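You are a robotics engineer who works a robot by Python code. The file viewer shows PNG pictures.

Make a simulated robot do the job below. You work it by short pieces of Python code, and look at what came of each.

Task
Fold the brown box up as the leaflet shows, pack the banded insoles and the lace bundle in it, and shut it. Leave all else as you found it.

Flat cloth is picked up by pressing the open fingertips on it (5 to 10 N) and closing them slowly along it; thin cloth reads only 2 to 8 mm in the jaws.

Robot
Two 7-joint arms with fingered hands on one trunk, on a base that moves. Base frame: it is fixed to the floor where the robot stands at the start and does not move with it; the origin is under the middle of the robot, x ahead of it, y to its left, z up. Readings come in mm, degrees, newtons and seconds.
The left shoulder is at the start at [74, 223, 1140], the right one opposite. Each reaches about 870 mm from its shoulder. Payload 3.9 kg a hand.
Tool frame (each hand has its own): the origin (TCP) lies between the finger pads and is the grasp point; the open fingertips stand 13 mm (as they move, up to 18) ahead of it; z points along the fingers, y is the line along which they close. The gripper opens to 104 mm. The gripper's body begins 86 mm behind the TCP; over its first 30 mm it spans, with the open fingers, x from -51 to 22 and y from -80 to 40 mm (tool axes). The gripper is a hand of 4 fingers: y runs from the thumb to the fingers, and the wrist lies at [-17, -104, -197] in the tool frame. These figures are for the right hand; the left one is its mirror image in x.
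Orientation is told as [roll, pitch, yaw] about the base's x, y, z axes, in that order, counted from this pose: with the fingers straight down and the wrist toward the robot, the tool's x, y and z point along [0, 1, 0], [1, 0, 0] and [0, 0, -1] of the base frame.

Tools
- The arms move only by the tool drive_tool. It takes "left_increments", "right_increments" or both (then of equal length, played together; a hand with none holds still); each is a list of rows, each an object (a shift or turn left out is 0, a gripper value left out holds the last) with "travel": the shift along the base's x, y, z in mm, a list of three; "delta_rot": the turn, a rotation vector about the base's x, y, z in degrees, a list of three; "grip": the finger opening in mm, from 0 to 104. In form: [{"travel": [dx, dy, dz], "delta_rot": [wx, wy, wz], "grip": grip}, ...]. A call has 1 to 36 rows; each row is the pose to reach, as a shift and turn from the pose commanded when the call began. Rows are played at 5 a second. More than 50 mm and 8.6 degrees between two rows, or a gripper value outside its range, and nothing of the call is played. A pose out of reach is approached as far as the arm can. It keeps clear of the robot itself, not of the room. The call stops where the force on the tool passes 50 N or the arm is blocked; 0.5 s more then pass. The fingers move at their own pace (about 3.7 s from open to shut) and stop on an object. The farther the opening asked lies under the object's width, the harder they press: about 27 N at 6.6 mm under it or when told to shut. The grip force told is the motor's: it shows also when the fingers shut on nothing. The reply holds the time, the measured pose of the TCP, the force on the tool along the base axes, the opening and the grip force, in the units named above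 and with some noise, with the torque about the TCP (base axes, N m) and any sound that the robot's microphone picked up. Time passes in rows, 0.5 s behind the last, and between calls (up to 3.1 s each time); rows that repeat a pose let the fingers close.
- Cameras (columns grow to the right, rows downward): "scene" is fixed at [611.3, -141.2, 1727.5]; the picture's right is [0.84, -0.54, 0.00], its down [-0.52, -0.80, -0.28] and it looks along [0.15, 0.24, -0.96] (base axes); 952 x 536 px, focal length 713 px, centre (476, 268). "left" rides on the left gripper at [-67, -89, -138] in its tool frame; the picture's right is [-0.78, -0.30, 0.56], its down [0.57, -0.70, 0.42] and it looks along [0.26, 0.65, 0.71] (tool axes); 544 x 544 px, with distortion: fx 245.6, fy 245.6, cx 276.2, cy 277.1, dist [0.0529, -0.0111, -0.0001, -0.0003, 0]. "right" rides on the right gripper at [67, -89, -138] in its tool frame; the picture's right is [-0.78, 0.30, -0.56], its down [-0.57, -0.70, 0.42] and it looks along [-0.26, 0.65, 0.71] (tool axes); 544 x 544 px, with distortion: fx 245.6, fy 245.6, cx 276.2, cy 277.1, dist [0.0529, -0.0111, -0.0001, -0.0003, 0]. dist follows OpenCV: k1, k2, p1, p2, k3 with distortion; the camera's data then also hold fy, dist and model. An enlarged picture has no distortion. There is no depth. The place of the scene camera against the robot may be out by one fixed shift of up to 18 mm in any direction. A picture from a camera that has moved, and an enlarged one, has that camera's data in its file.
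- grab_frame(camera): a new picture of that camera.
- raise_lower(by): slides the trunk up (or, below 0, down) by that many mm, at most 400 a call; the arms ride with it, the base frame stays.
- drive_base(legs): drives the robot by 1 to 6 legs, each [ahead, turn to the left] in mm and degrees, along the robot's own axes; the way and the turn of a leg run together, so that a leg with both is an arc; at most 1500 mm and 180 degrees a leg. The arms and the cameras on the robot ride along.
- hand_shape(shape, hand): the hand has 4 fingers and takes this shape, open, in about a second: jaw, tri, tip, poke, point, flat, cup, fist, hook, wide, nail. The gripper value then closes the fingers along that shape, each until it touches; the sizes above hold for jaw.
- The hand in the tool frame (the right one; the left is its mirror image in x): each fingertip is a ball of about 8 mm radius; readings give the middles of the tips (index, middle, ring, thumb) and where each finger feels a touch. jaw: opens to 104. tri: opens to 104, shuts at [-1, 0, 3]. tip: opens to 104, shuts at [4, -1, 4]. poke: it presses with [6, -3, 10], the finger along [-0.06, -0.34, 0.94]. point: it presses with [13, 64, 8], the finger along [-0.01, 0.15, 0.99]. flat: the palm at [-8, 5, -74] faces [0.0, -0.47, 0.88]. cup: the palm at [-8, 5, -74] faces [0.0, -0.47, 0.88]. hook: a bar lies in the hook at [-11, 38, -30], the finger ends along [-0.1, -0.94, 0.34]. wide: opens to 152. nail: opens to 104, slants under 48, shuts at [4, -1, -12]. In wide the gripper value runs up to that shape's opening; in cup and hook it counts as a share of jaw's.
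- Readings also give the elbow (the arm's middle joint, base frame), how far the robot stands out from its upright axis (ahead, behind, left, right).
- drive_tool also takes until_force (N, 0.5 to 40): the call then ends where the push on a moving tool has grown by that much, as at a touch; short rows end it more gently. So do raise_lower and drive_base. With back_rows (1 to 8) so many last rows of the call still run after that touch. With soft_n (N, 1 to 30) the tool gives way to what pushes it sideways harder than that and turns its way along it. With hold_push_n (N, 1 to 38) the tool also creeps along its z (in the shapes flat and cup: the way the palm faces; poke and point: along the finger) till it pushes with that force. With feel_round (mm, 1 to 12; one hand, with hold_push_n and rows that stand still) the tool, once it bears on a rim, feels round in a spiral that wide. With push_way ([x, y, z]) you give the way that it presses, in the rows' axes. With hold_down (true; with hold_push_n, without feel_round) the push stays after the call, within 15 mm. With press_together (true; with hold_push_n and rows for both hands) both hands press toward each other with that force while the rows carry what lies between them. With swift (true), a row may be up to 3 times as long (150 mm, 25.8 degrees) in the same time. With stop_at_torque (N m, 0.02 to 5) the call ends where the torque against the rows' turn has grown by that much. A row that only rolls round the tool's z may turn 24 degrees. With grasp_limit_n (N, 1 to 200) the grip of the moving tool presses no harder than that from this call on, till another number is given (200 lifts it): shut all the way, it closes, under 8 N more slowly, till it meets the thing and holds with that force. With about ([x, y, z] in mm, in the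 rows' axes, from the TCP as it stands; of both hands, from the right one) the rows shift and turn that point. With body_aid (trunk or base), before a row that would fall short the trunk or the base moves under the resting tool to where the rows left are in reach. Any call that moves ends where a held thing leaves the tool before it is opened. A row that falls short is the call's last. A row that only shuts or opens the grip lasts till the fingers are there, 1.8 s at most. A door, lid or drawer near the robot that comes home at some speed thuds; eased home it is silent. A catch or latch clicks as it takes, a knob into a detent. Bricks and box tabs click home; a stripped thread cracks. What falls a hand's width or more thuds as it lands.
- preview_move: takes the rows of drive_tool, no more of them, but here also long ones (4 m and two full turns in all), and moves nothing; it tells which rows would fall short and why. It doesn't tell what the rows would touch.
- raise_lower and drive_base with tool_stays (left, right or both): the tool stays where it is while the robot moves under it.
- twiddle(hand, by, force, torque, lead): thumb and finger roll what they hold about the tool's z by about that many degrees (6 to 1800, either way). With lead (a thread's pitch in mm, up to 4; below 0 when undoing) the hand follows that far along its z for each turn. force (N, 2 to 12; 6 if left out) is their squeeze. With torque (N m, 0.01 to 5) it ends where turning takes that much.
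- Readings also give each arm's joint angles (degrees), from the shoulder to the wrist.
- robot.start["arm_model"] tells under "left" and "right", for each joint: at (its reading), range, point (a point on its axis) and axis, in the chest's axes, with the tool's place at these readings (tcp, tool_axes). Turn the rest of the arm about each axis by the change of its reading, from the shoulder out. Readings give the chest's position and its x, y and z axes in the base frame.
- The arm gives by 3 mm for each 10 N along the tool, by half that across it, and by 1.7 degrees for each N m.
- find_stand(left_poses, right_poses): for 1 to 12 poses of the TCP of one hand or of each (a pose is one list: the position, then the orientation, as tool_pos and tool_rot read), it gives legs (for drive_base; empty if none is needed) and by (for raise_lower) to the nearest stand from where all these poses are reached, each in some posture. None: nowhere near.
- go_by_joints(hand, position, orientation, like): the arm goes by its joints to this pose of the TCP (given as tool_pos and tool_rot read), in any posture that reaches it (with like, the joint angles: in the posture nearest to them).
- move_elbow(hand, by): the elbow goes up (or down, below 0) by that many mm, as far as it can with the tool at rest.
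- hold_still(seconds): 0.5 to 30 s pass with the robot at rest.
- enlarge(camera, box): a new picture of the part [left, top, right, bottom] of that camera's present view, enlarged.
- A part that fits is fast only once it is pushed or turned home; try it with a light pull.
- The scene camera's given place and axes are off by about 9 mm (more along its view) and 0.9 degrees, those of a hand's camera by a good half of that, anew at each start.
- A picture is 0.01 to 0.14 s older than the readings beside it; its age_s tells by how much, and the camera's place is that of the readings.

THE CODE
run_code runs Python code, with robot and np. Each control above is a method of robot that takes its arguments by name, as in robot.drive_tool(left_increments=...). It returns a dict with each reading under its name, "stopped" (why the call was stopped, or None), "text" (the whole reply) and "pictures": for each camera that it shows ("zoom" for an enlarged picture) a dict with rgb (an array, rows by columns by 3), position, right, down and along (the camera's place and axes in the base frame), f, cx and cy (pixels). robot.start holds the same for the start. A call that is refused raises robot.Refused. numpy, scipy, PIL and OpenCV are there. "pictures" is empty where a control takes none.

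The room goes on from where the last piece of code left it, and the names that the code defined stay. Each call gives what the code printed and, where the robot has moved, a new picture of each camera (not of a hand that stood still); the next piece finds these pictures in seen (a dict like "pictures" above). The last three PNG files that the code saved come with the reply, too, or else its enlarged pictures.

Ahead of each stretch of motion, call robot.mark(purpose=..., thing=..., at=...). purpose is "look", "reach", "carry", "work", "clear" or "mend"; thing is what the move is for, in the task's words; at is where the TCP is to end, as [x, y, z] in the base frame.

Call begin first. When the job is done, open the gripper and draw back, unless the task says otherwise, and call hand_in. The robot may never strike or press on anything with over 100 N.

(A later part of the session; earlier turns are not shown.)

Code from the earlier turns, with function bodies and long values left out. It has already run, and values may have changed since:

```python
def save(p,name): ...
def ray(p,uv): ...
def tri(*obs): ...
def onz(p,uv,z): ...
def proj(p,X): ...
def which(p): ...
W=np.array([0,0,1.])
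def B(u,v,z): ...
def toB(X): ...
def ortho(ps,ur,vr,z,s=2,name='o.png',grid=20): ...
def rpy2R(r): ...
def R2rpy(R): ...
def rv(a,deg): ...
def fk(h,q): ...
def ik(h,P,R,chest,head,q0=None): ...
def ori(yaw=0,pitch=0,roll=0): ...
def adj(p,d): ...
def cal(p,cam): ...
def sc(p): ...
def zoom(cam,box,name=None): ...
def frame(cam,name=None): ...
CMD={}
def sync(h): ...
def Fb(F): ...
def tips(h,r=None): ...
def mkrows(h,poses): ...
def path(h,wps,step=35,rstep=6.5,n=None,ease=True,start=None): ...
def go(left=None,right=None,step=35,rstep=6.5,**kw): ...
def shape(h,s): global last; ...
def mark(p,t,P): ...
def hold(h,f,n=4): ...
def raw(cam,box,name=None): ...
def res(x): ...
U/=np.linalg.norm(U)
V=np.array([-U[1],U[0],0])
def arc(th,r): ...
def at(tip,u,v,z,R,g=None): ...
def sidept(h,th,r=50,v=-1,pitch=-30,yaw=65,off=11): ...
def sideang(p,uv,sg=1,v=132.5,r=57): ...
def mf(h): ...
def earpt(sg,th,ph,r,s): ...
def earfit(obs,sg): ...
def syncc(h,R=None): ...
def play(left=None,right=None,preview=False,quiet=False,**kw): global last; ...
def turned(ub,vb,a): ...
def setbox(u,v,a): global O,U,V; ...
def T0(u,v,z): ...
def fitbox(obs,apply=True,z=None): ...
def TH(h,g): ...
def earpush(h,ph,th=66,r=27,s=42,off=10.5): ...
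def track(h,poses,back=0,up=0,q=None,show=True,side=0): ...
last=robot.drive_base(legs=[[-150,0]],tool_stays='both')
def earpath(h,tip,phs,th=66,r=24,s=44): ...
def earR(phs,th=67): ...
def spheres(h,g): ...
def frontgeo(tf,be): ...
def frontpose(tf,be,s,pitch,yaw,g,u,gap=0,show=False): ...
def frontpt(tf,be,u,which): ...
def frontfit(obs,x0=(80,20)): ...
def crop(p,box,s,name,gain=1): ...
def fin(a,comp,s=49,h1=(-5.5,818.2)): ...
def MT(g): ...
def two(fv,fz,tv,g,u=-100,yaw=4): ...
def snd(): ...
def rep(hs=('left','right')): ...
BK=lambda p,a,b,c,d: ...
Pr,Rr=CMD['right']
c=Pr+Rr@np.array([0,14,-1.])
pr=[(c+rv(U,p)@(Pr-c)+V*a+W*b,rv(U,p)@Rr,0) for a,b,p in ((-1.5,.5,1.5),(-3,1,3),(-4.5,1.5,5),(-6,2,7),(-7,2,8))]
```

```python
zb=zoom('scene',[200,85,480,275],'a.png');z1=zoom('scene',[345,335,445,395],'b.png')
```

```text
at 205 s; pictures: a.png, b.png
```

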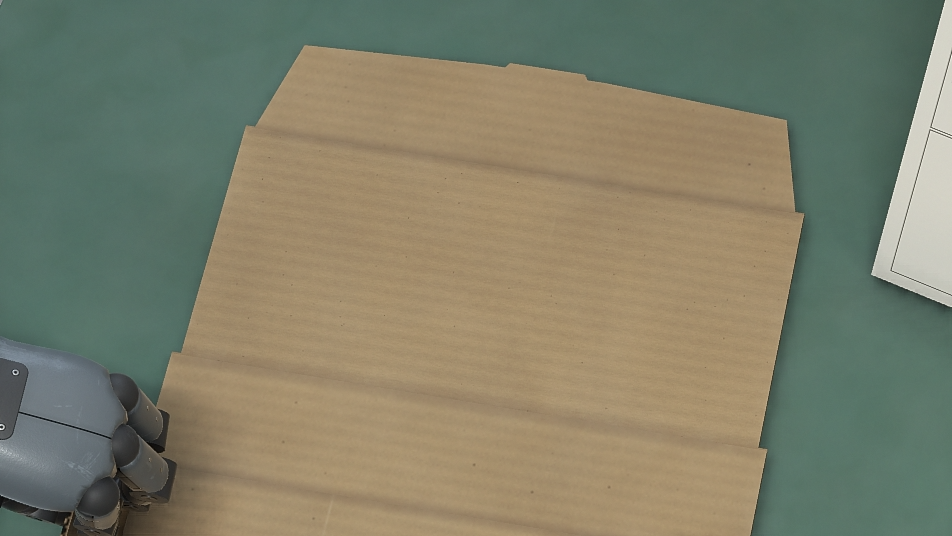

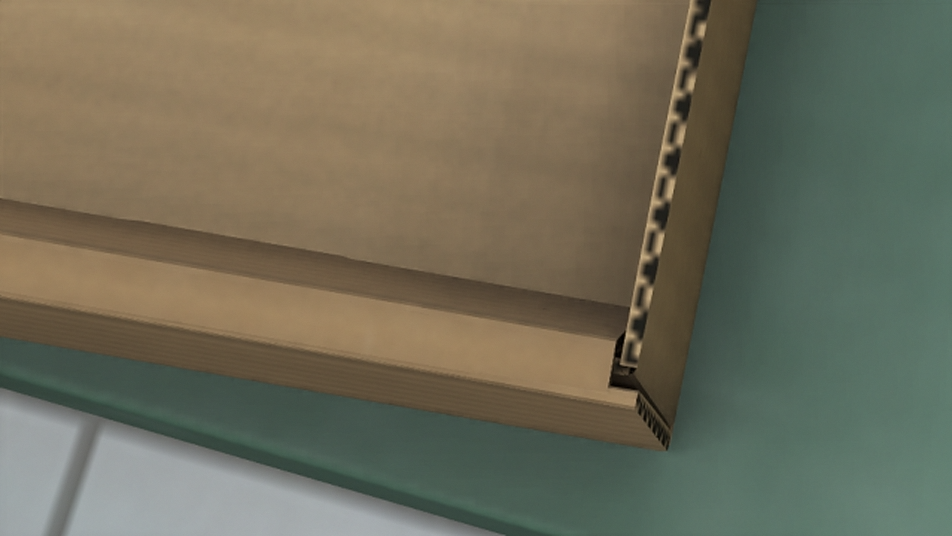

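```python
fitbox(BK(zb,(246,126),(804,214),(172,352),(767,449)))
rep(('right',))
print('tab',toB(onz(z1,(140,221),763)),toB(onz(z1,(345,256),763)),'h2',toB(onz(z1,(614,340),819)),'h1',toB(onz(z1,(634,398),820)),'root',toB(onz(z1,(667,449),760.5)))
print(toB(CMD['right'][0]))
pr=[(B(-106,v,z),ori(y,p),g) for v,z,p,y,g in ((-12,774,-23,3,0),(-7,775,-20,3,38),(-5,776,-17,2,38),(-4,776,-14,2,38),(-3,775,-11,1,38),(-2,773,-8,1,38),(-2,771,-6,1,38),(-2,770,-5,1,38),(-2,772.5,-5,1,38))]
play(right=pr,preview=True)
play(right=pr);print(last['right_fingertips'])
z1=zoom('scene',[290,280,450,390],'c.png');zl1=zoom('left',[200,70,440,300],'b.png')
```

```text
box shift [-2.1 -5.6] turn -1.78 res [0.5 0.3 0.4 0.4]
t 204.7 stopped: None {'left_still pressing with': 25}
  right tcp [-104.3  -13.   772.9] rpy [ -0.8 -25.3   3.7] F [-7.1 28.1 -0.2] gap 31.6 26.8 q [   6    8  -42  111  153   60 -140]
    tips [-116.3   16.9  782.6] [-95.4  17.3 782.8] [-74.1  16.5 787.1] [-107.7  -10.7  778.6]
    touch [-118.5    3.6  820.3] [-94.3  13.  780.4] [-74.  12. 785.] [-105.6   -4.3  776.9]
tab [ 67.8  16.2 763. ] [ 98.8  16.2 763. ] h2 [146.5   3.9 819. ] h1 [150.9  -3.7 820. ] root [151.1  -3.5 760.5]
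[-104.4  -18.8  775.4]
preview: ['every row is in reach']
t 206.9 stopped: None {'left_still pressing with': 25}
  left tcp [-146.8  100.9  802.1] rpy [  0.5   0.  -87.1] F [ 2.5 -4.  24.4] gap 0.0 27.1 q [ 38  36 -28  84  77 -77 -50]
    tips [-147.2   93.6  798.4] [-146.9  111.9  800.1] [-147.2  130.5  801.5] [-160.7  100.5  800. ]
    touch [-151.4   94.9  799.1] [-152.7  110.9  799.6] [-152.7  131.4  800.7] [-155.2  100.2  801.6]
  right tcp [-106.6   -6.9  775.9] rpy [ 0.1 -5.3  1.1] F [ 1.4 -5.1  3.3] gap 38.1 0.0 q [  11   -5  -30  103  164   76 -156]
    tips [-116.6   29.3  775.7] [-96.6  28.3 775.8] [-74.7  28.1 780. ] [-109.5   -6.9  779.6]
    touch [-118.1   22.6  773. ] [-96.   22.5 773.5] [-75.3  22.6 775.9] [-109.7   -1.3  779. ]
[[9.3, 36.2, 3.6], [-10.7, 34.8, 3.3], [-32.6, 34.6, -1.0], [2.9, 0.4, -3.7]]
at 207 s; pictures: scene, right, c.png, b.png
```

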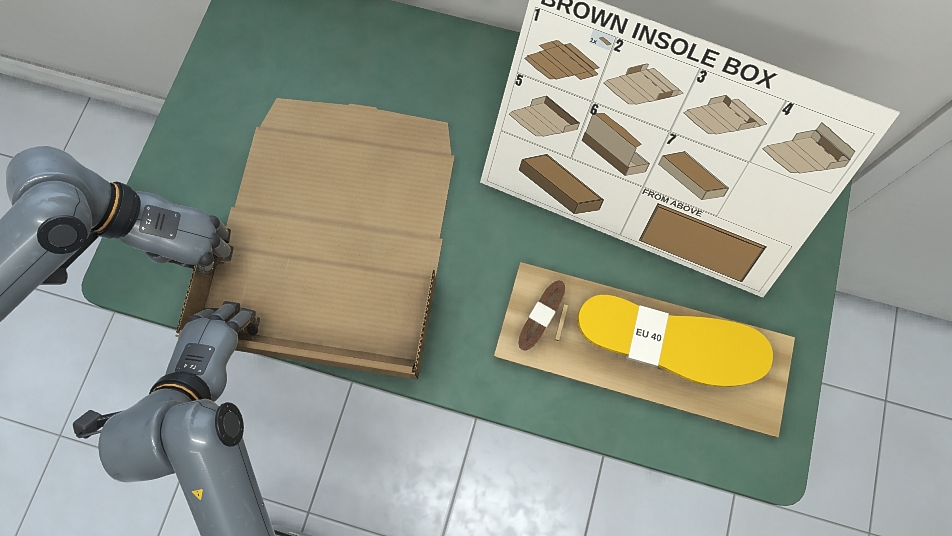

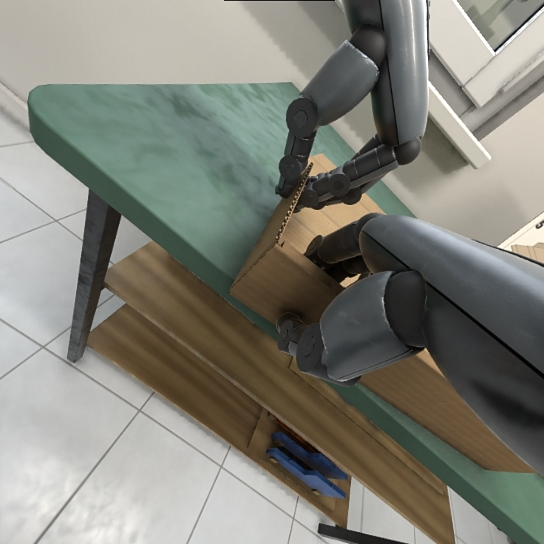

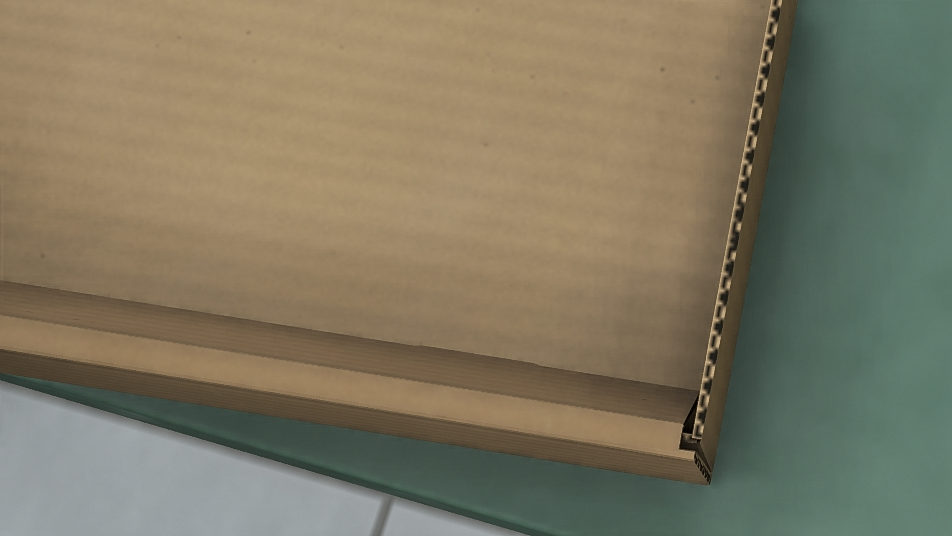

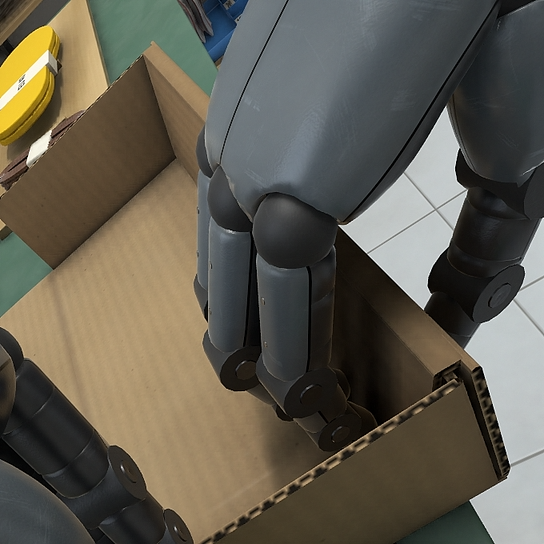

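```python
pr=[(B(-106,v,z),ori(1,p),g) for v,z,p,g in ((-7,771,-5,38),(-9,770,-5,38),(-9,771,-5,0),(-11,772.5,-6,0),(-14,773.5,-7,0),(-18,774,-8,0),(-22,774.5,-9.5,0),(-25,774.5,-11,0))]
play(right=pr,preview=True)
play(right=pr);print(last['right_fingertips'],Fb(last['right_ft_torque'])*1000)
z1=zoom('scene',[290,280,450,390],'c.png');zl1=zoom('left',[200,70,440,300],'b.png')
```

```text
preview: ['every row is in reach']
t 208.9 stopped: None {'left_still pressing with': 25}
  left tcp [-145.5   97.9  802.2] rpy [ -0.1   0.  -87.4] F [  3.1 -19.9  26.1] gap 0.0 27.2 q [ 38  36 -28  85  77 -78 -49]
    tips [-145.9   90.6  798.6] [-145.6  108.8  800.1] [-144.4  128.4  801.6] [-159.4   97.5  800.1]
    touch [-151.4   91.8  798.7] [-149.7  110.1  799.2] [-149.6  128.3  801.4] [-153.8   96.4  801.2]
  right tcp [-106.7  -20.3  774.3] rpy [  0.  -10.9   1.4] F [-7.9 27.3 -3.9] gap 32.3 27.1 q [   8    0  -35  108  162   72 -150]
    tips [-117.1   13.8  776.3] [-97.1  14.3 776.5] [-75.3  14.3 780.2] [-109.5  -12.9  782.2]
    touch [-117.7    9.6  775.6] [-97.4   9.4 775.8] [-75.2   7.7 780.4] [-109.8   -6.5  781.1]
[[9.6, 34.1, 4.5], [-10.4, 34.2, 4.3], [-32.2, 34.3, 0.6], [2.6, 8.8, -6.4]] [-231.  -118.6  240. ]
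at 209 s; pictures: scene, right, c.png, b.png
```

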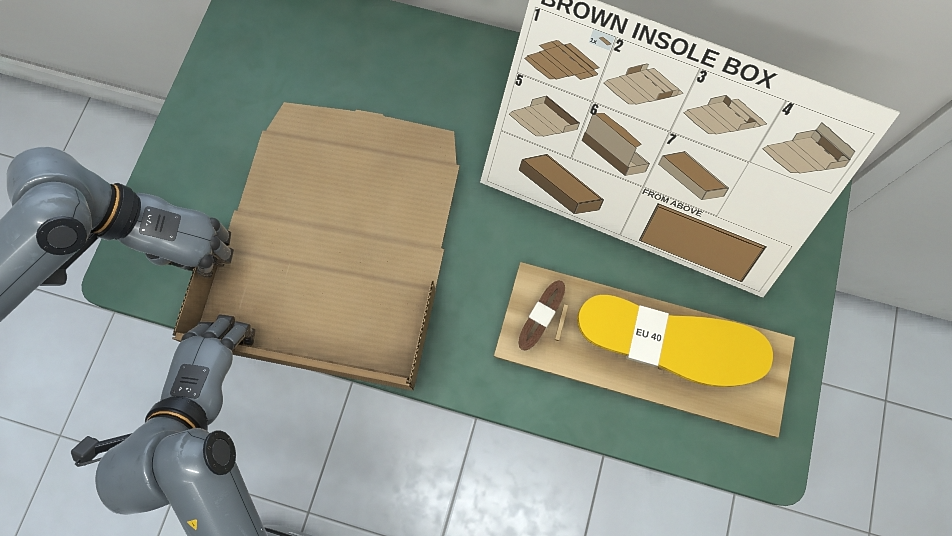

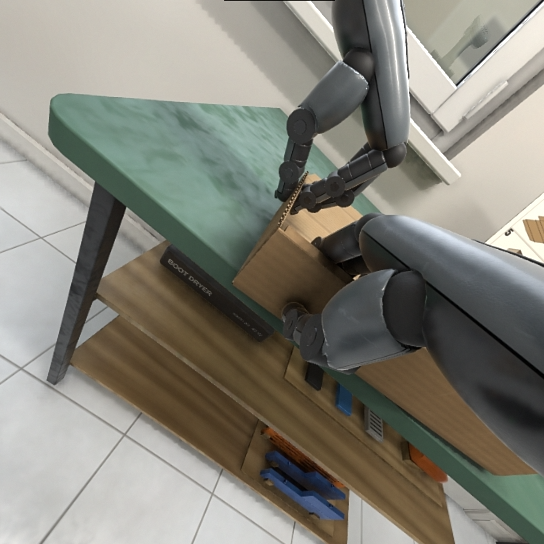

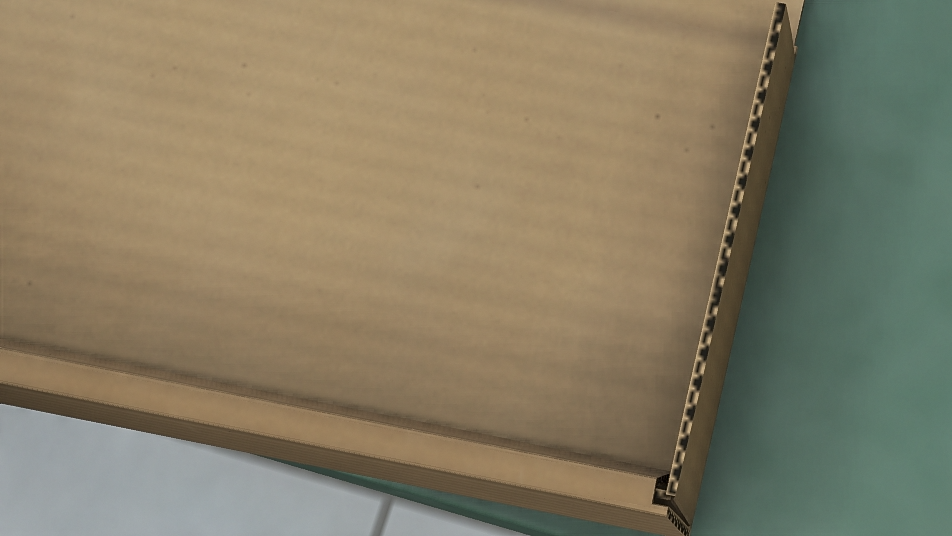

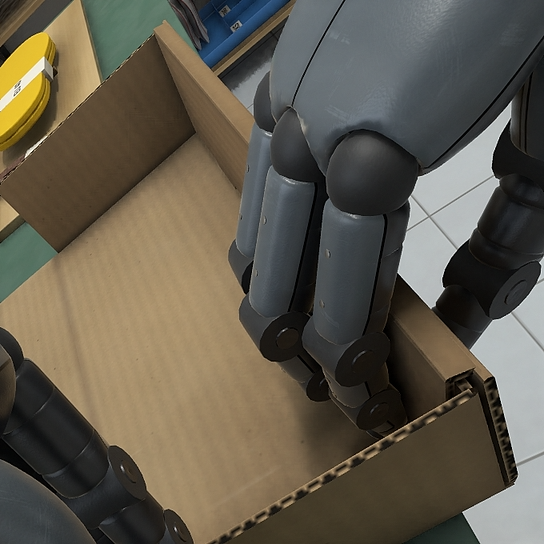

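```python
Pr,Rr=CMD['right'];c=Pr+Rr@np.array([0,20,2.])
pr=[(c+rv(U,p)@(Pr-c)+V*a+W*b,rv(U,p)@Rr,0) for a,b,p in ((0,0,2),(0,0,4),(0,0,6),(0,0,8),(0,0,9.5))]
play(right=pr);print(last['right_fingertips'],Fb(last['right_ft_torque'])*1000)
z1=zoom('scene',[290,290,450,400],'c.png');zl1=zoom('left',[200,70,440,300],'b.png')
```

```text
t 210.2 stopped: None {'left_still pressing with': 25}
  left tcp [-145.    97.4  803.5] rpy [ -0.2   0.  -87.5] F [  2.6 -23.5  26.4] gap 0.0 26.4 q [ 38  36 -28  85  77 -78 -49]
    tips [-145.5   90.1  799.9] [-145.1  108.3  801.4] [-143.9  127.9  802.9] [-159.    95.5  801.3]
    touch [-150.5   91.7  799.7] [-149.7  109.7  800.1] [-149.6  127.2  802.9] [-152.7   95.3  802.2]
  right tcp [-106.   -17.8  771.9] rpy [ -0.2 -18.5   0.8] F [-7.8 31.1 -0.4] gap 30.5 26.7 q [   8    5  -40  110  156   67 -142]
    tips [-116.1   14.1  779.2] [-95.4  13.1 778.6] [-74.3  12.3 782. ] [-109.2  -13.   778.9]
    touch [-118.3    2.7  822.7] [-95.3   8.5 777.5] [-74.4   6.9 781.6] [-107.6   -6.3  779.8]
[[9.7, 32.7, 3.2], [-11.0, 31.3, 3.4], [-32.1, 31.3, -0.1], [3.1, 6.8, -5.1]] [-1301.2    21.4     0. ]
at 210 s; pictures: scene, right, c.png, b.png
```

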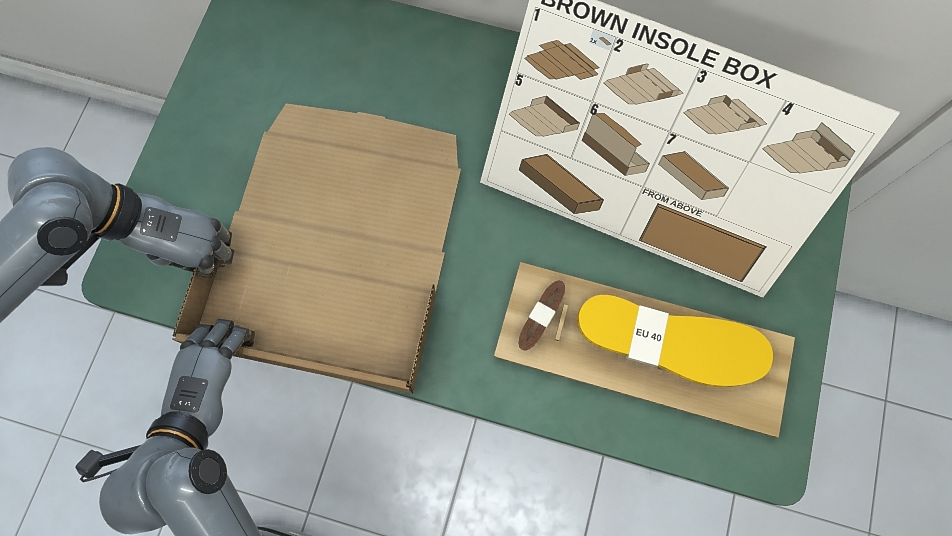

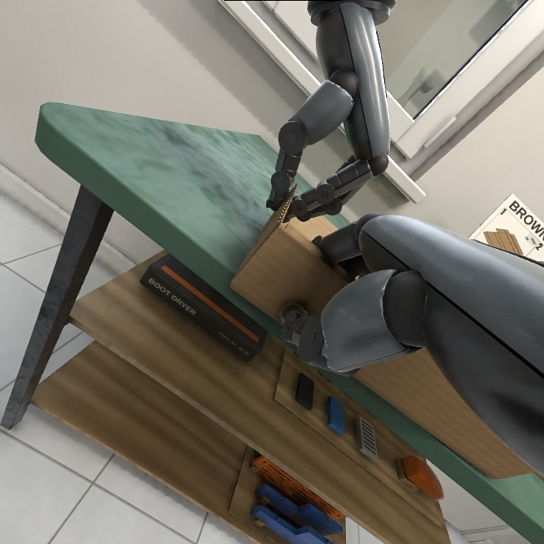

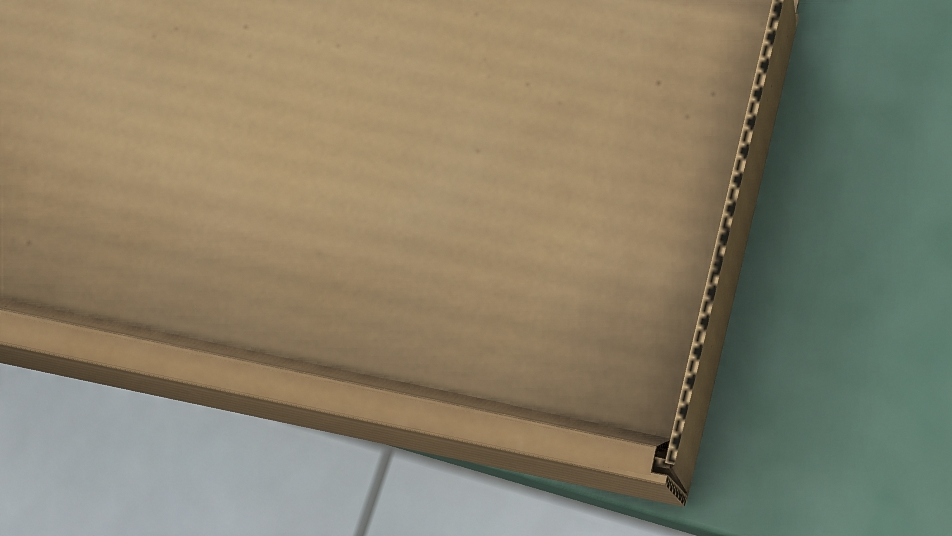

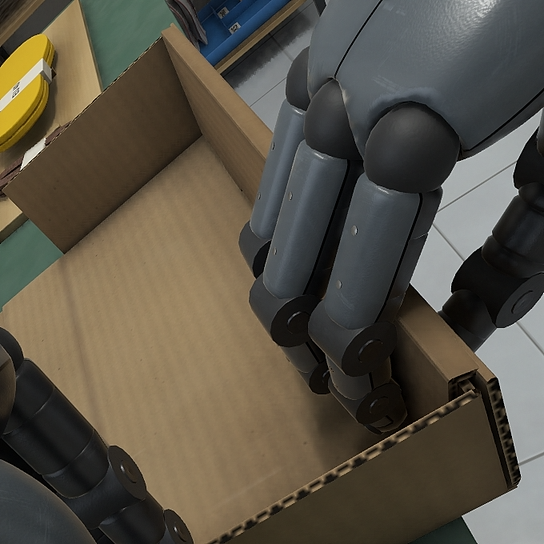

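```python
print(toB(CMD['right'][0]))
go(None,[(B(-107,-12,774.5),ori(0,-5),None)],step=4,rstep=4)
print(last['right_fingertips'],Fb(last['right_ft_torque'])*1000)
zb=zoom('scene',[200,85,480,275],'a.png');z1=zoom('scene',[290,290,450,400],'c.png');zl1=zoom('left',[200,70,440,300],'b.png')
```

```text
[-106.   -24.4  771.2]
t 211.7 stopped: None {'left_still pressing with': 25}
  left tcp [-144.5   98.   802.6] rpy [  0.1   0.  -87.2] F [  2.6 -12.2  25. ] gap 0.0 27.0 q [ 38  36 -28  85  77 -78 -49]
    tips [-145.    90.6  799. ] [-144.7  108.9  800.5] [-143.6  128.4  802.2] [-158.6   97.3  800.7]
    touch [-150.2   91.9  799.7] [-149.5  109.1  800.6] [-149.6  127.4  802.5] [-152.6   97.   800.9]
  right tcp [-107.2  -12.9  777.1] rpy [ 0.3 -5.3 -0.3] F [-0.4  3.8  2.2] gap 27.1 26.7 q [  12   -4  -32  104  164   78 -152]
    tips [-116.6   17.3  775.8] [-96.2  16.7 775.8] [-75.5  17.6 779.5] [-108.9   -9.7  780.3]
    touch [-117.8   12.   775.5] [-95.8  12.6 774.9] [-74.6  10.2 777.8] [-109.2   -4.4  781.2]
[[9.5, 29.9, 4.1], [-10.9, 29.4, 4.0], [-31.6, 30.8, 0.3], [1.7, 3.5, -2.9]] [150.3  43.8  50. ]
at 212 s; pictures: scene, right, a.png, c.png, b.png
```

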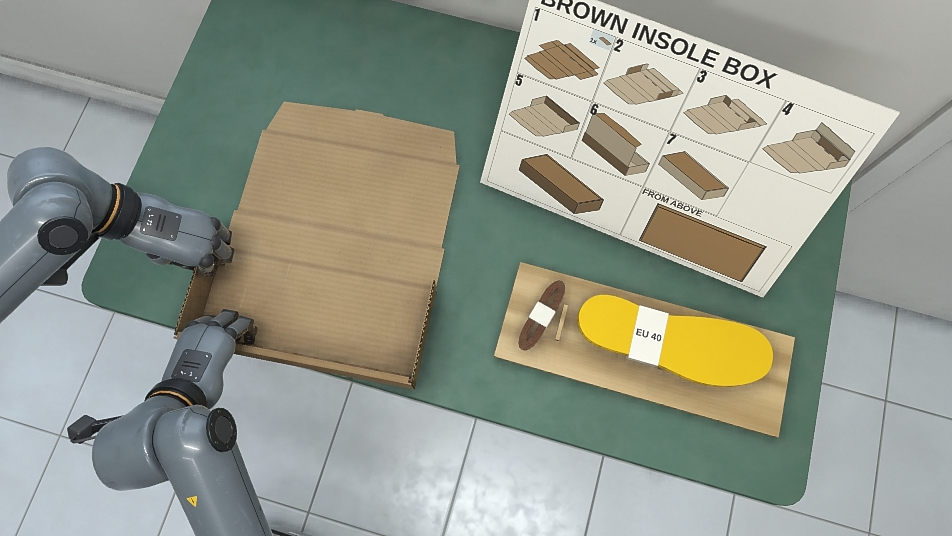

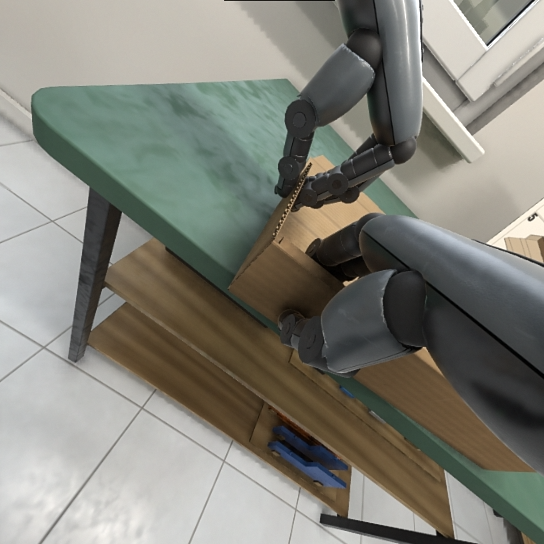

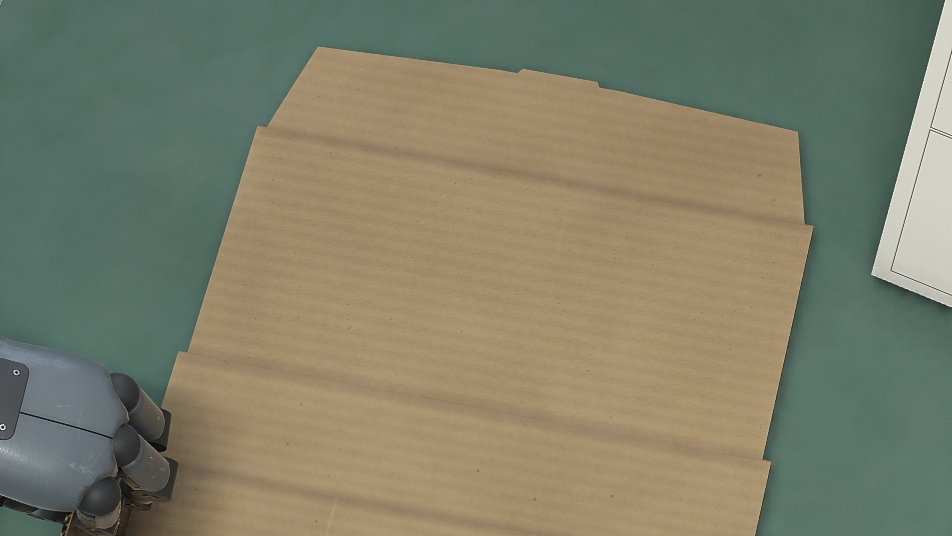

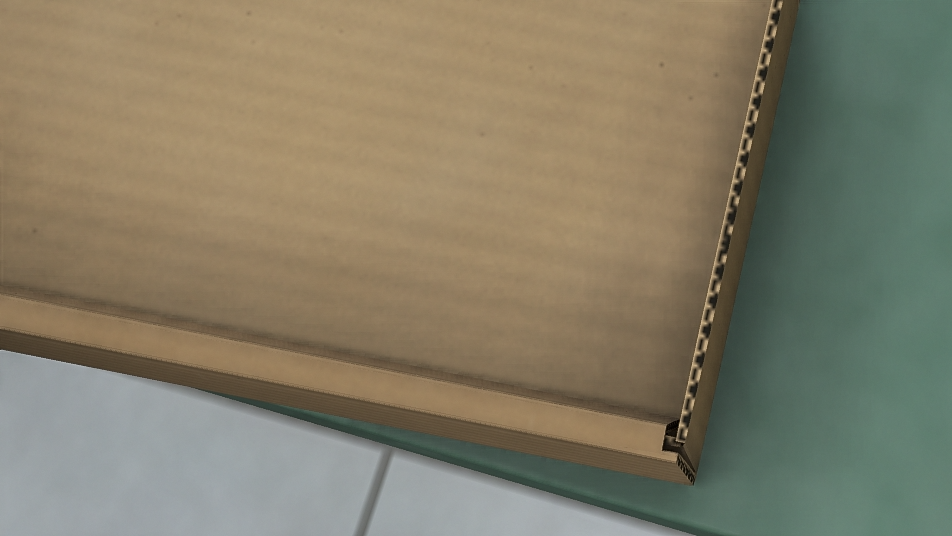

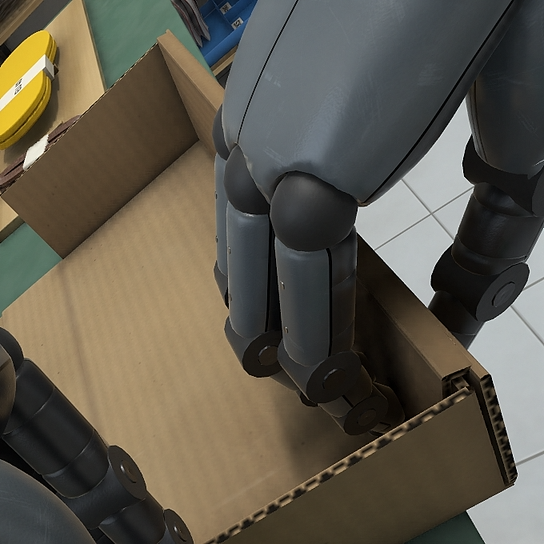

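```python
fitbox(BK(zb,(258,126),(814,226),(178,351),(771,461)))
print('table edge',toB(T0(-150,-132.5,759)),toB(T0(200,-132.5,759)))
syncc('left');Pl,Rl=CMD['left'];print(toB(Pl))
IL=np.array([-11.7,59.8,2.6]);Rh=ori(-90,10,4)
print([toB(at(IL,-97,71,772,Rh)[0]+Rh@np.array(t)) for t in robot.start['left_fingertips']])
pl=[(Pl+W*4-V*1,Rl,0),(Pl+W*7-V*2,Rl,30),(Pl+W*7-V*2-U*3,Rl,40),(Pl+W*6-V*2-U*5,Rl,50)]
pl+=path('left',[at(IL,-97,71,779,Rh,104)],n=9,start=(pl[-1][0],Rl,104))
play(pl,preview=True)
mark('reach','hold the brown box floor down',pl[-1][0])
play(pl)
```

```text
box shift [-1.4 -2.3] turn -1.33 res [0.5 0.4 0.6 0.4]
table edge [-186.2   13.8  759. ] [162.5 -16.5 759. ]
[-151.   100.3  788. ]
[array([-97.,  71., 772.]), array([-96.6,  94.1, 772. ]), array([-96.4, 117.8, 776.8]), array([-214.7,   82.3,  795.3])]
preview: ['every row is in reach']
t 215.5 stopped: None {}
  left tcp [-156.    82.4  793.5] rpy [  3.7  10.2 -89.6] F [-0.8 -0.2 -0.6] gap 102.6 0.1 q [ 38  38 -34  91  69 -80 -46]
    tips [-100.1   71.7  779.9] [-98.4  94.5 780.5] [-96.9 117.4 785.8] [-215.7   81.8  802.2]
  right tcp [-106.9  -12.   775.7] rpy [ 0.3 -5.4  1.4] F [-0.4  0.1  6.2] gap 25.6 26.6 q [  12   -3  -32  104  164   78 -153]
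    tips [-117.1   17.9  774.5] [-96.7  17.9 774.4] [-76.3  19.3 777.4] [-108.6   -8.8  778.9]
    touch [-116.7   12.8  773.8] [-97.1  13.3 773.4] [-76.2  13.8 776.7] [-108.5   -3.3  779.8]
at 216 s; pictures: scene, left
```

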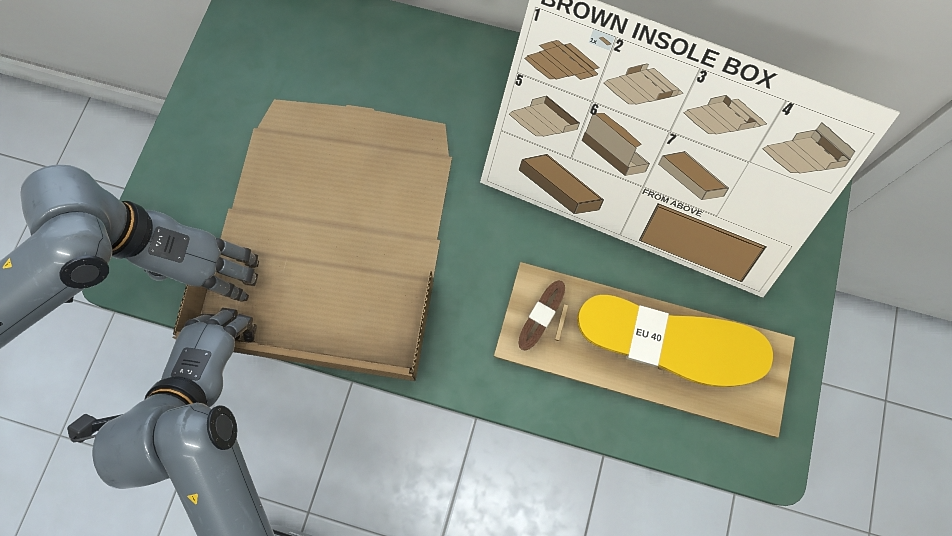

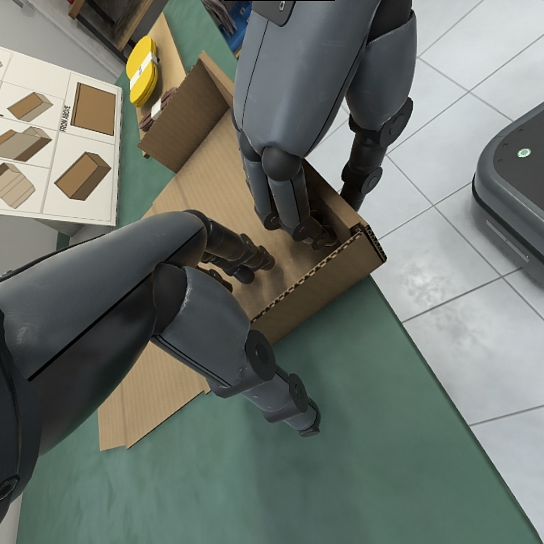

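```python
Pl,Rl=CMD['left']
mark('work','hold the brown box floor down',Pl-W*10)
play([(Pl-V*a-W*b,Rl,None) for a,b in ((3,3),(5,7),(5,11),(5,13),(5,13),(5,13))],hold_push_n=32,hold_down=True,push_way=[0,0,-1])
zb=zoom('scene',[200,85,480,275],'a.png');z1=zoom('scene',[290,290,450,400],'c.png');zl1=zoom('left',[180,60,420,300],'b.png')
```

```text
t 217.2 stopped: None {'left_mean force': [-4.71, 2.79, 31.45], 'left_still pressing with': 32, 'right_mean force': [3.16, 3.79, 4.17]}
  left tcp [-153.6   80.8  782.2] rpy [  5.2   6.9 -89.6] F [-6.7 -2.6 32.6] gap 102.2 0.1 q [ 35  38 -33  92  70 -76 -49]
    tips [-95.1  69.5 770.8] [-98.1  92.6 772.3] [-94.  115.6 778.8] [-213.7   80.2  787.4]
    touch None [-96.9  89.1 763. ] None None
  right tcp [-105.9  -12.2  776. ] rpy [ 0.2 -5.6  1.5] F [0.6 4.9 3.6] gap 26.3 26.8 q [  12   -3  -32  104  164   77 -152]
    tips [-117.4   18.6  775.4] [-95.4  19.4 773.9] [-75.5  19.2 777.9] [-108.3   -7.4  780.8]
    touch [-116.9   13.9  774.5] [-96.1  14.5 773.4] [-74.4  14.3 777.2] [-108.    -2.9  779.8]
at 217 s; pictures: scene, left, a.png, c.png, b.png
```

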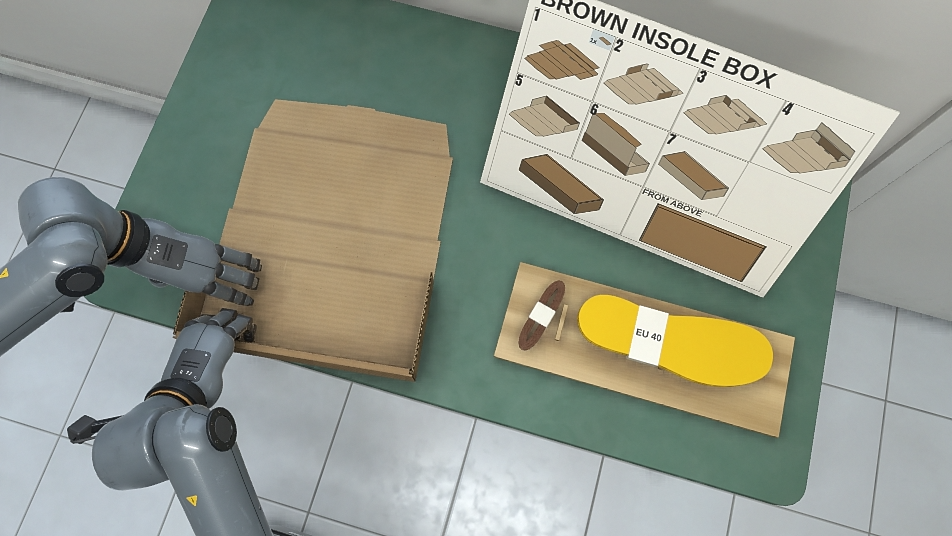

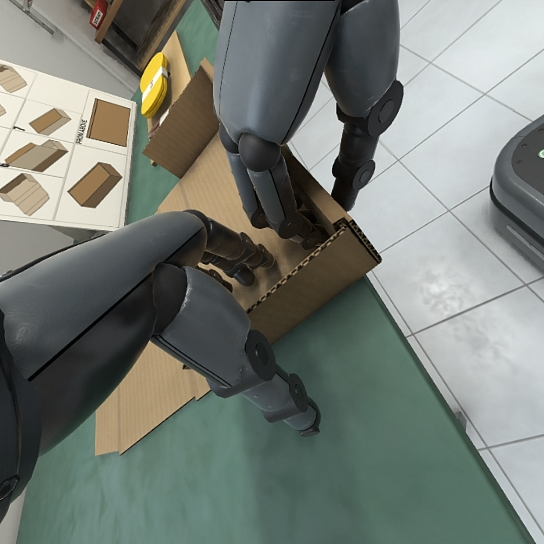

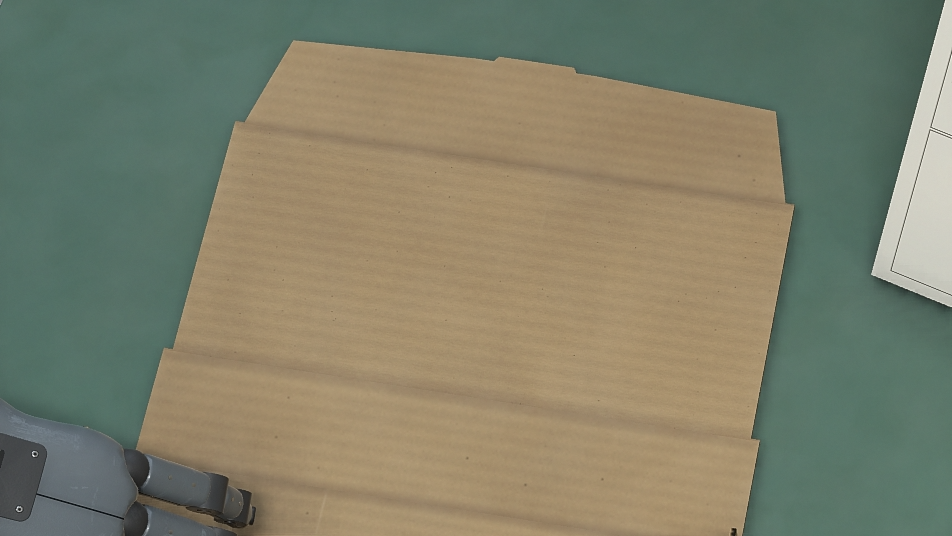

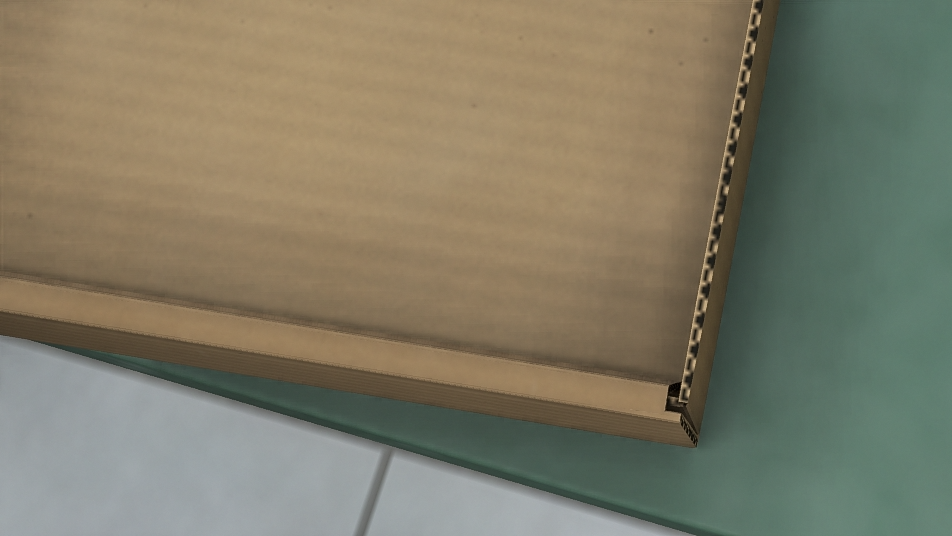

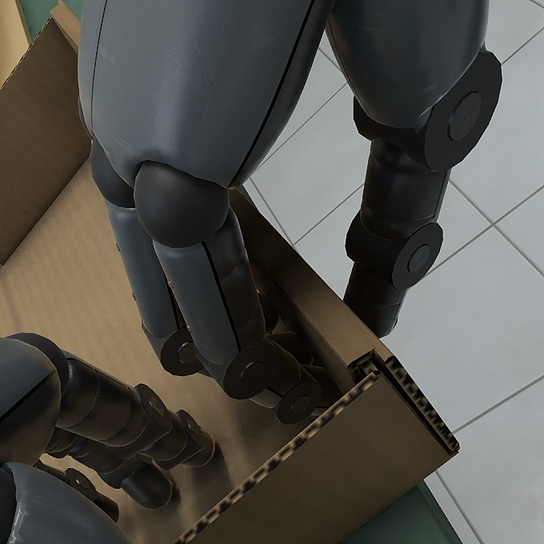

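```python
fitbox(BK(zb,(235,122),(794,205),(164,348),(760,440)))
Pr,Rr=CMD['right'];c=Pr+Rr@np.array([0,16,0.])
pr=[(c+rv(U,p)@(Pr-c)+V*a+W*b,rv(U,p)@Rr,0) for a,b,p in ((0,2,1.5),(-.5,4,3),(-1.5,6,5),(-2.5,7.5,7),(-3.5,8.5,9),(-4.5,9,10))]
mark('work','press the inner front wall against the ears',pr[-1][0])
play(right=pr);print(last['right_fingertips'],Fb(last['right_ft_torque'])*1000)
z1=zoom('scene',[290,290,450,400],'c.png');zl1=zoom('left',[180,60,420,300],'b.png')
```

```text
box shift [-1.4  4.9] turn 1.89 res [0.4 0.2 0.4 0.3]
t 218.8 stopped: None {'left_still pressing with': 32}
  left tcp [-150.3   78.8  782. ] rpy [  4.8   6.6 -91.9] F [-11.2  -6.7  32.8] gap 100.8 0.1 q [ 35  38 -33  92  70 -77 -50]
    tips [-92.6  65.5 771.9] [-89.5  88.3 771.8] [-89.3 111.2 778.7] [-210.4   80.7  786.9]
    touch None [-88.3  84.6 763.3] None None
  right tcp [-102.4  -17.6  774.1] rpy [  0.  -14.1  -0.6] F [  4.2  10.  -10.7] gap 25.2 26.9 q [  10    3  -38  108  160   71 -145]
    tips [-111.1   11.7  777.6] [-90.6  13.6 776.7] [-70.7  11.9 780.6] [-105.   -11.5  780.6]
    touch [-112.     7.9  776.8] [-91.3   8.6 776.2] [-69.7   7.4 780.7] [-105.2   -6.1  780.3]
[[9.1, 29.2, 3.7], [-11.4, 31.0, 5.1], [-31.3, 30.6, 1.0], [2.7, 7.5, -4.8]] [-277.1  126.6   40. ]
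at 219 s; pictures: scene, right, c.png, b.png
```

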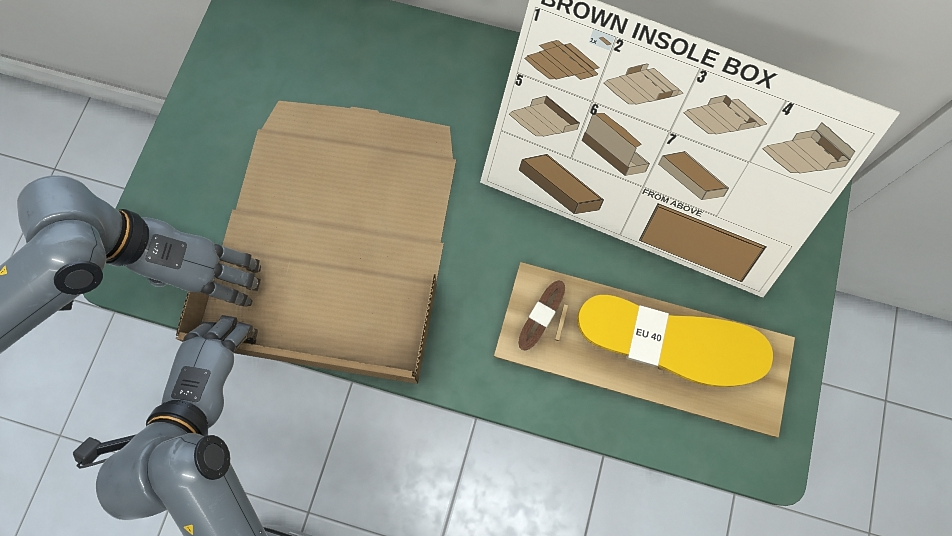

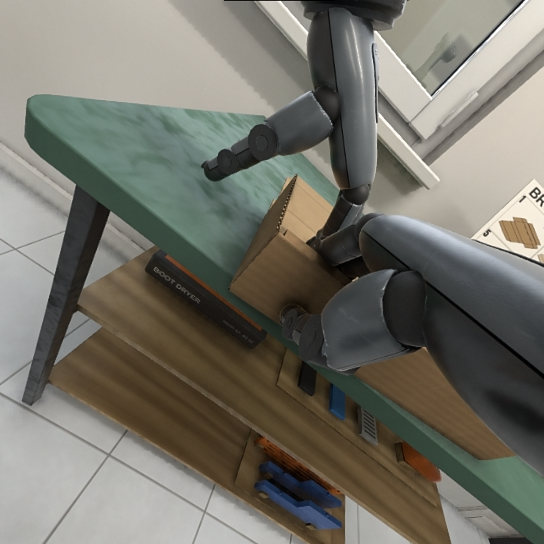

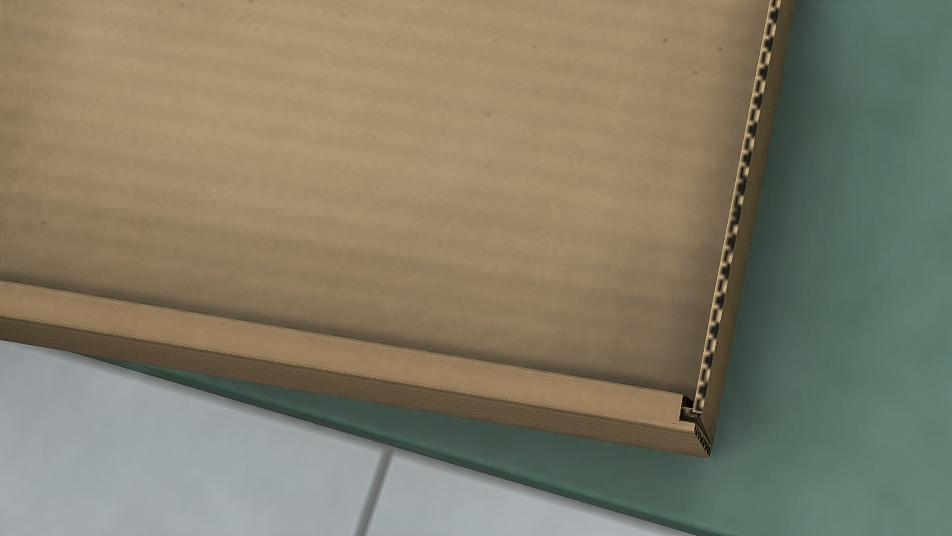

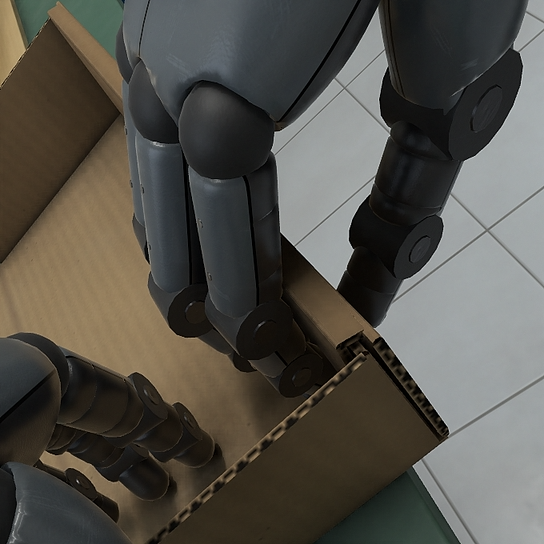

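```python
def wid():
    t=np.array([x if x is not None else [np.nan]*3 for x in last['right_touch']],float)@rpy2R(last['right_tool_rot']).T@V;print('width',t[:3]-t[3])
Pr,Rr=CMD['right'];c=Pr+Rr@np.array([0,16,0.])
pr=[(c+rv(U,p)@(Pr-c)+V*a+W*b,rv(U,p)@Rr,0) for a,b,p in ((-1,1,.5),(-2,2,1),(-3,3,1.2),(-3.5,4,1.5))]
play(right=pr);print(last['right_fingertips'],Fb(last['right_ft_torque'])*1000);wid()
z1=zoom('scene',[290,290,450,400],'c.png');zl1=zoom('left',[180,60,420,300],'b.png')
```

```text
t 220.1 stopped: None {'left_still pressing with': 32}
  left tcp [-148.7   78.4  781. ] rpy [  4.5   6.5 -92.3] F [-7.9 -7.8 31.8] gap 100.8 0.0 q [ 35  38 -33  92  70 -77 -50]
    tips [-91.   64.7 771.1] [-86.   86.8 771.7] [-87.5 110.4 777.6] [-208.8   80.7  785.8]
    touch None [-83.2  83.5 762.8] None None
  right tcp [-98.6 -18.2 774.5] rpy [ -0.5 -14.9  -0.9] F [  3.8  12.9 -13.2] gap 22.6 26.6 q [   9    3  -38  109  158   71 -144]
    tips [-106.9    8.2  776.9] [-87.5   8.3 778.2] [-67.    9.  781.2] [-99.5 -13.2 779.7]
    touch [-107.8    3.8  777. ] [-87.6   3.9 777.4] [-66.2   3.2 781.8] [-100.    -7.4  780.8]
[[8.8, 26.0, 4.4], [-10.6, 26.8, 3.4], [-31.1, 28.5, 0.9], [1.0, 6.2, -3.7]] [-511.2  116.6  -50. ]
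width [11.3 11.3 10.7]
at 220 s; pictures: scene, right, c.png, b.png
```

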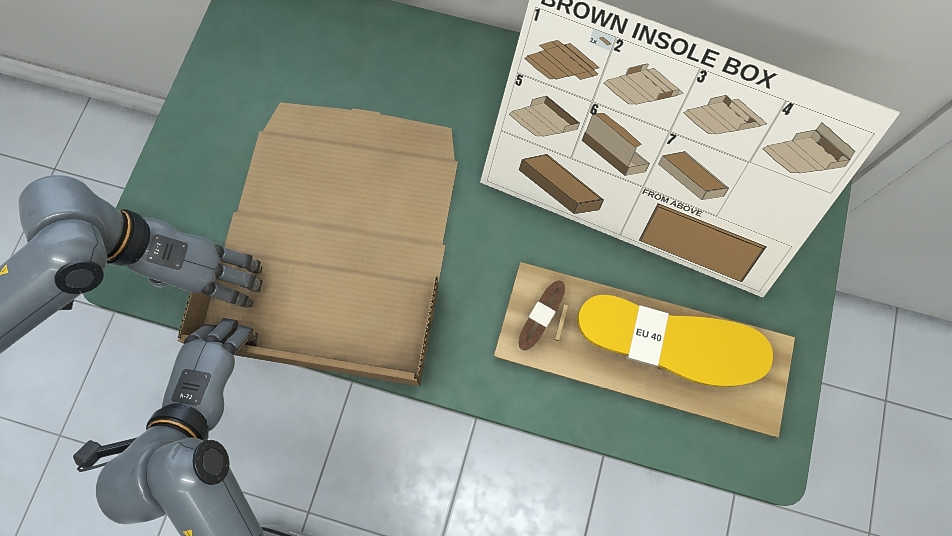

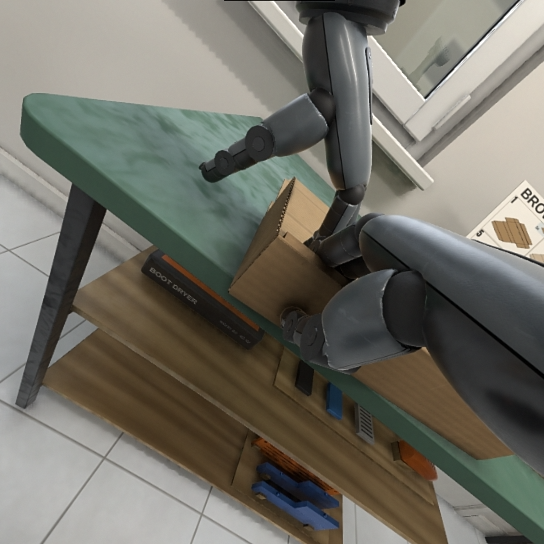

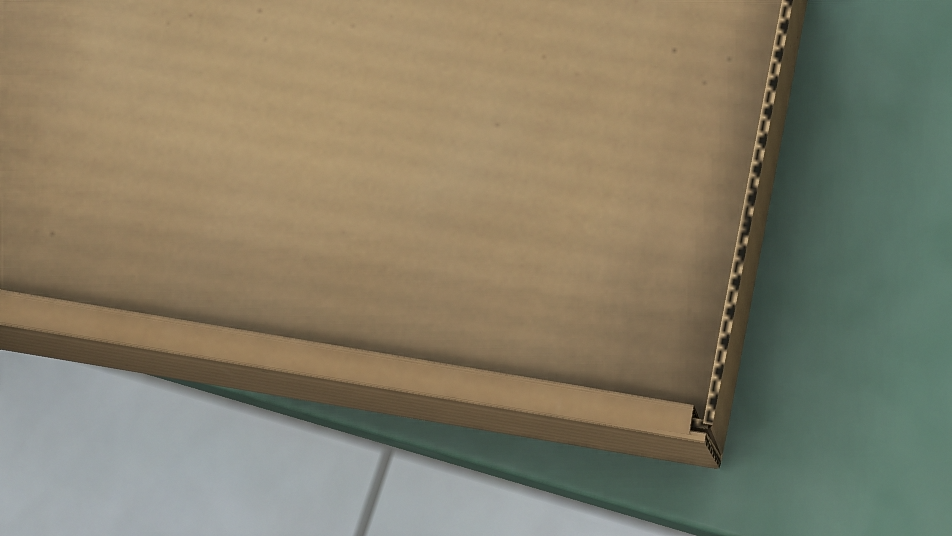

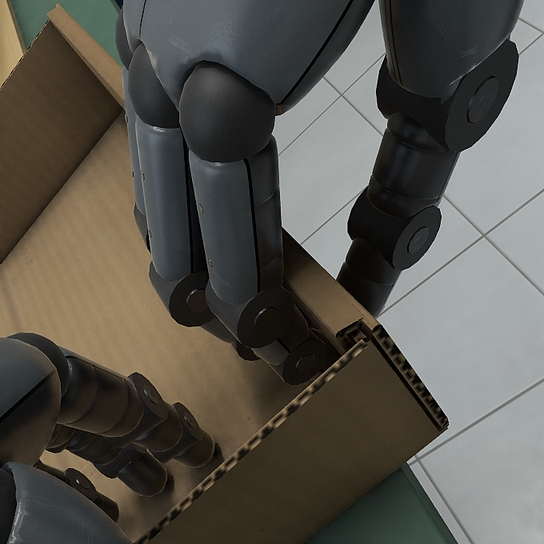

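```python
import inspect
ps=frame('scene');save(ps,'a.png')
zb=zoom('scene',[200,85,480,275],'b.png')
pl=frame('left');save(pl,'c.png')
print(toB(CMD['right'][0]),R2rpy(CMD['right'][1]))
```

```text
[-104.1  -21.1  783.8] [  0.1 -16.5  47.2]
at 220 s; pictures: a.png, b.png, c.png
```

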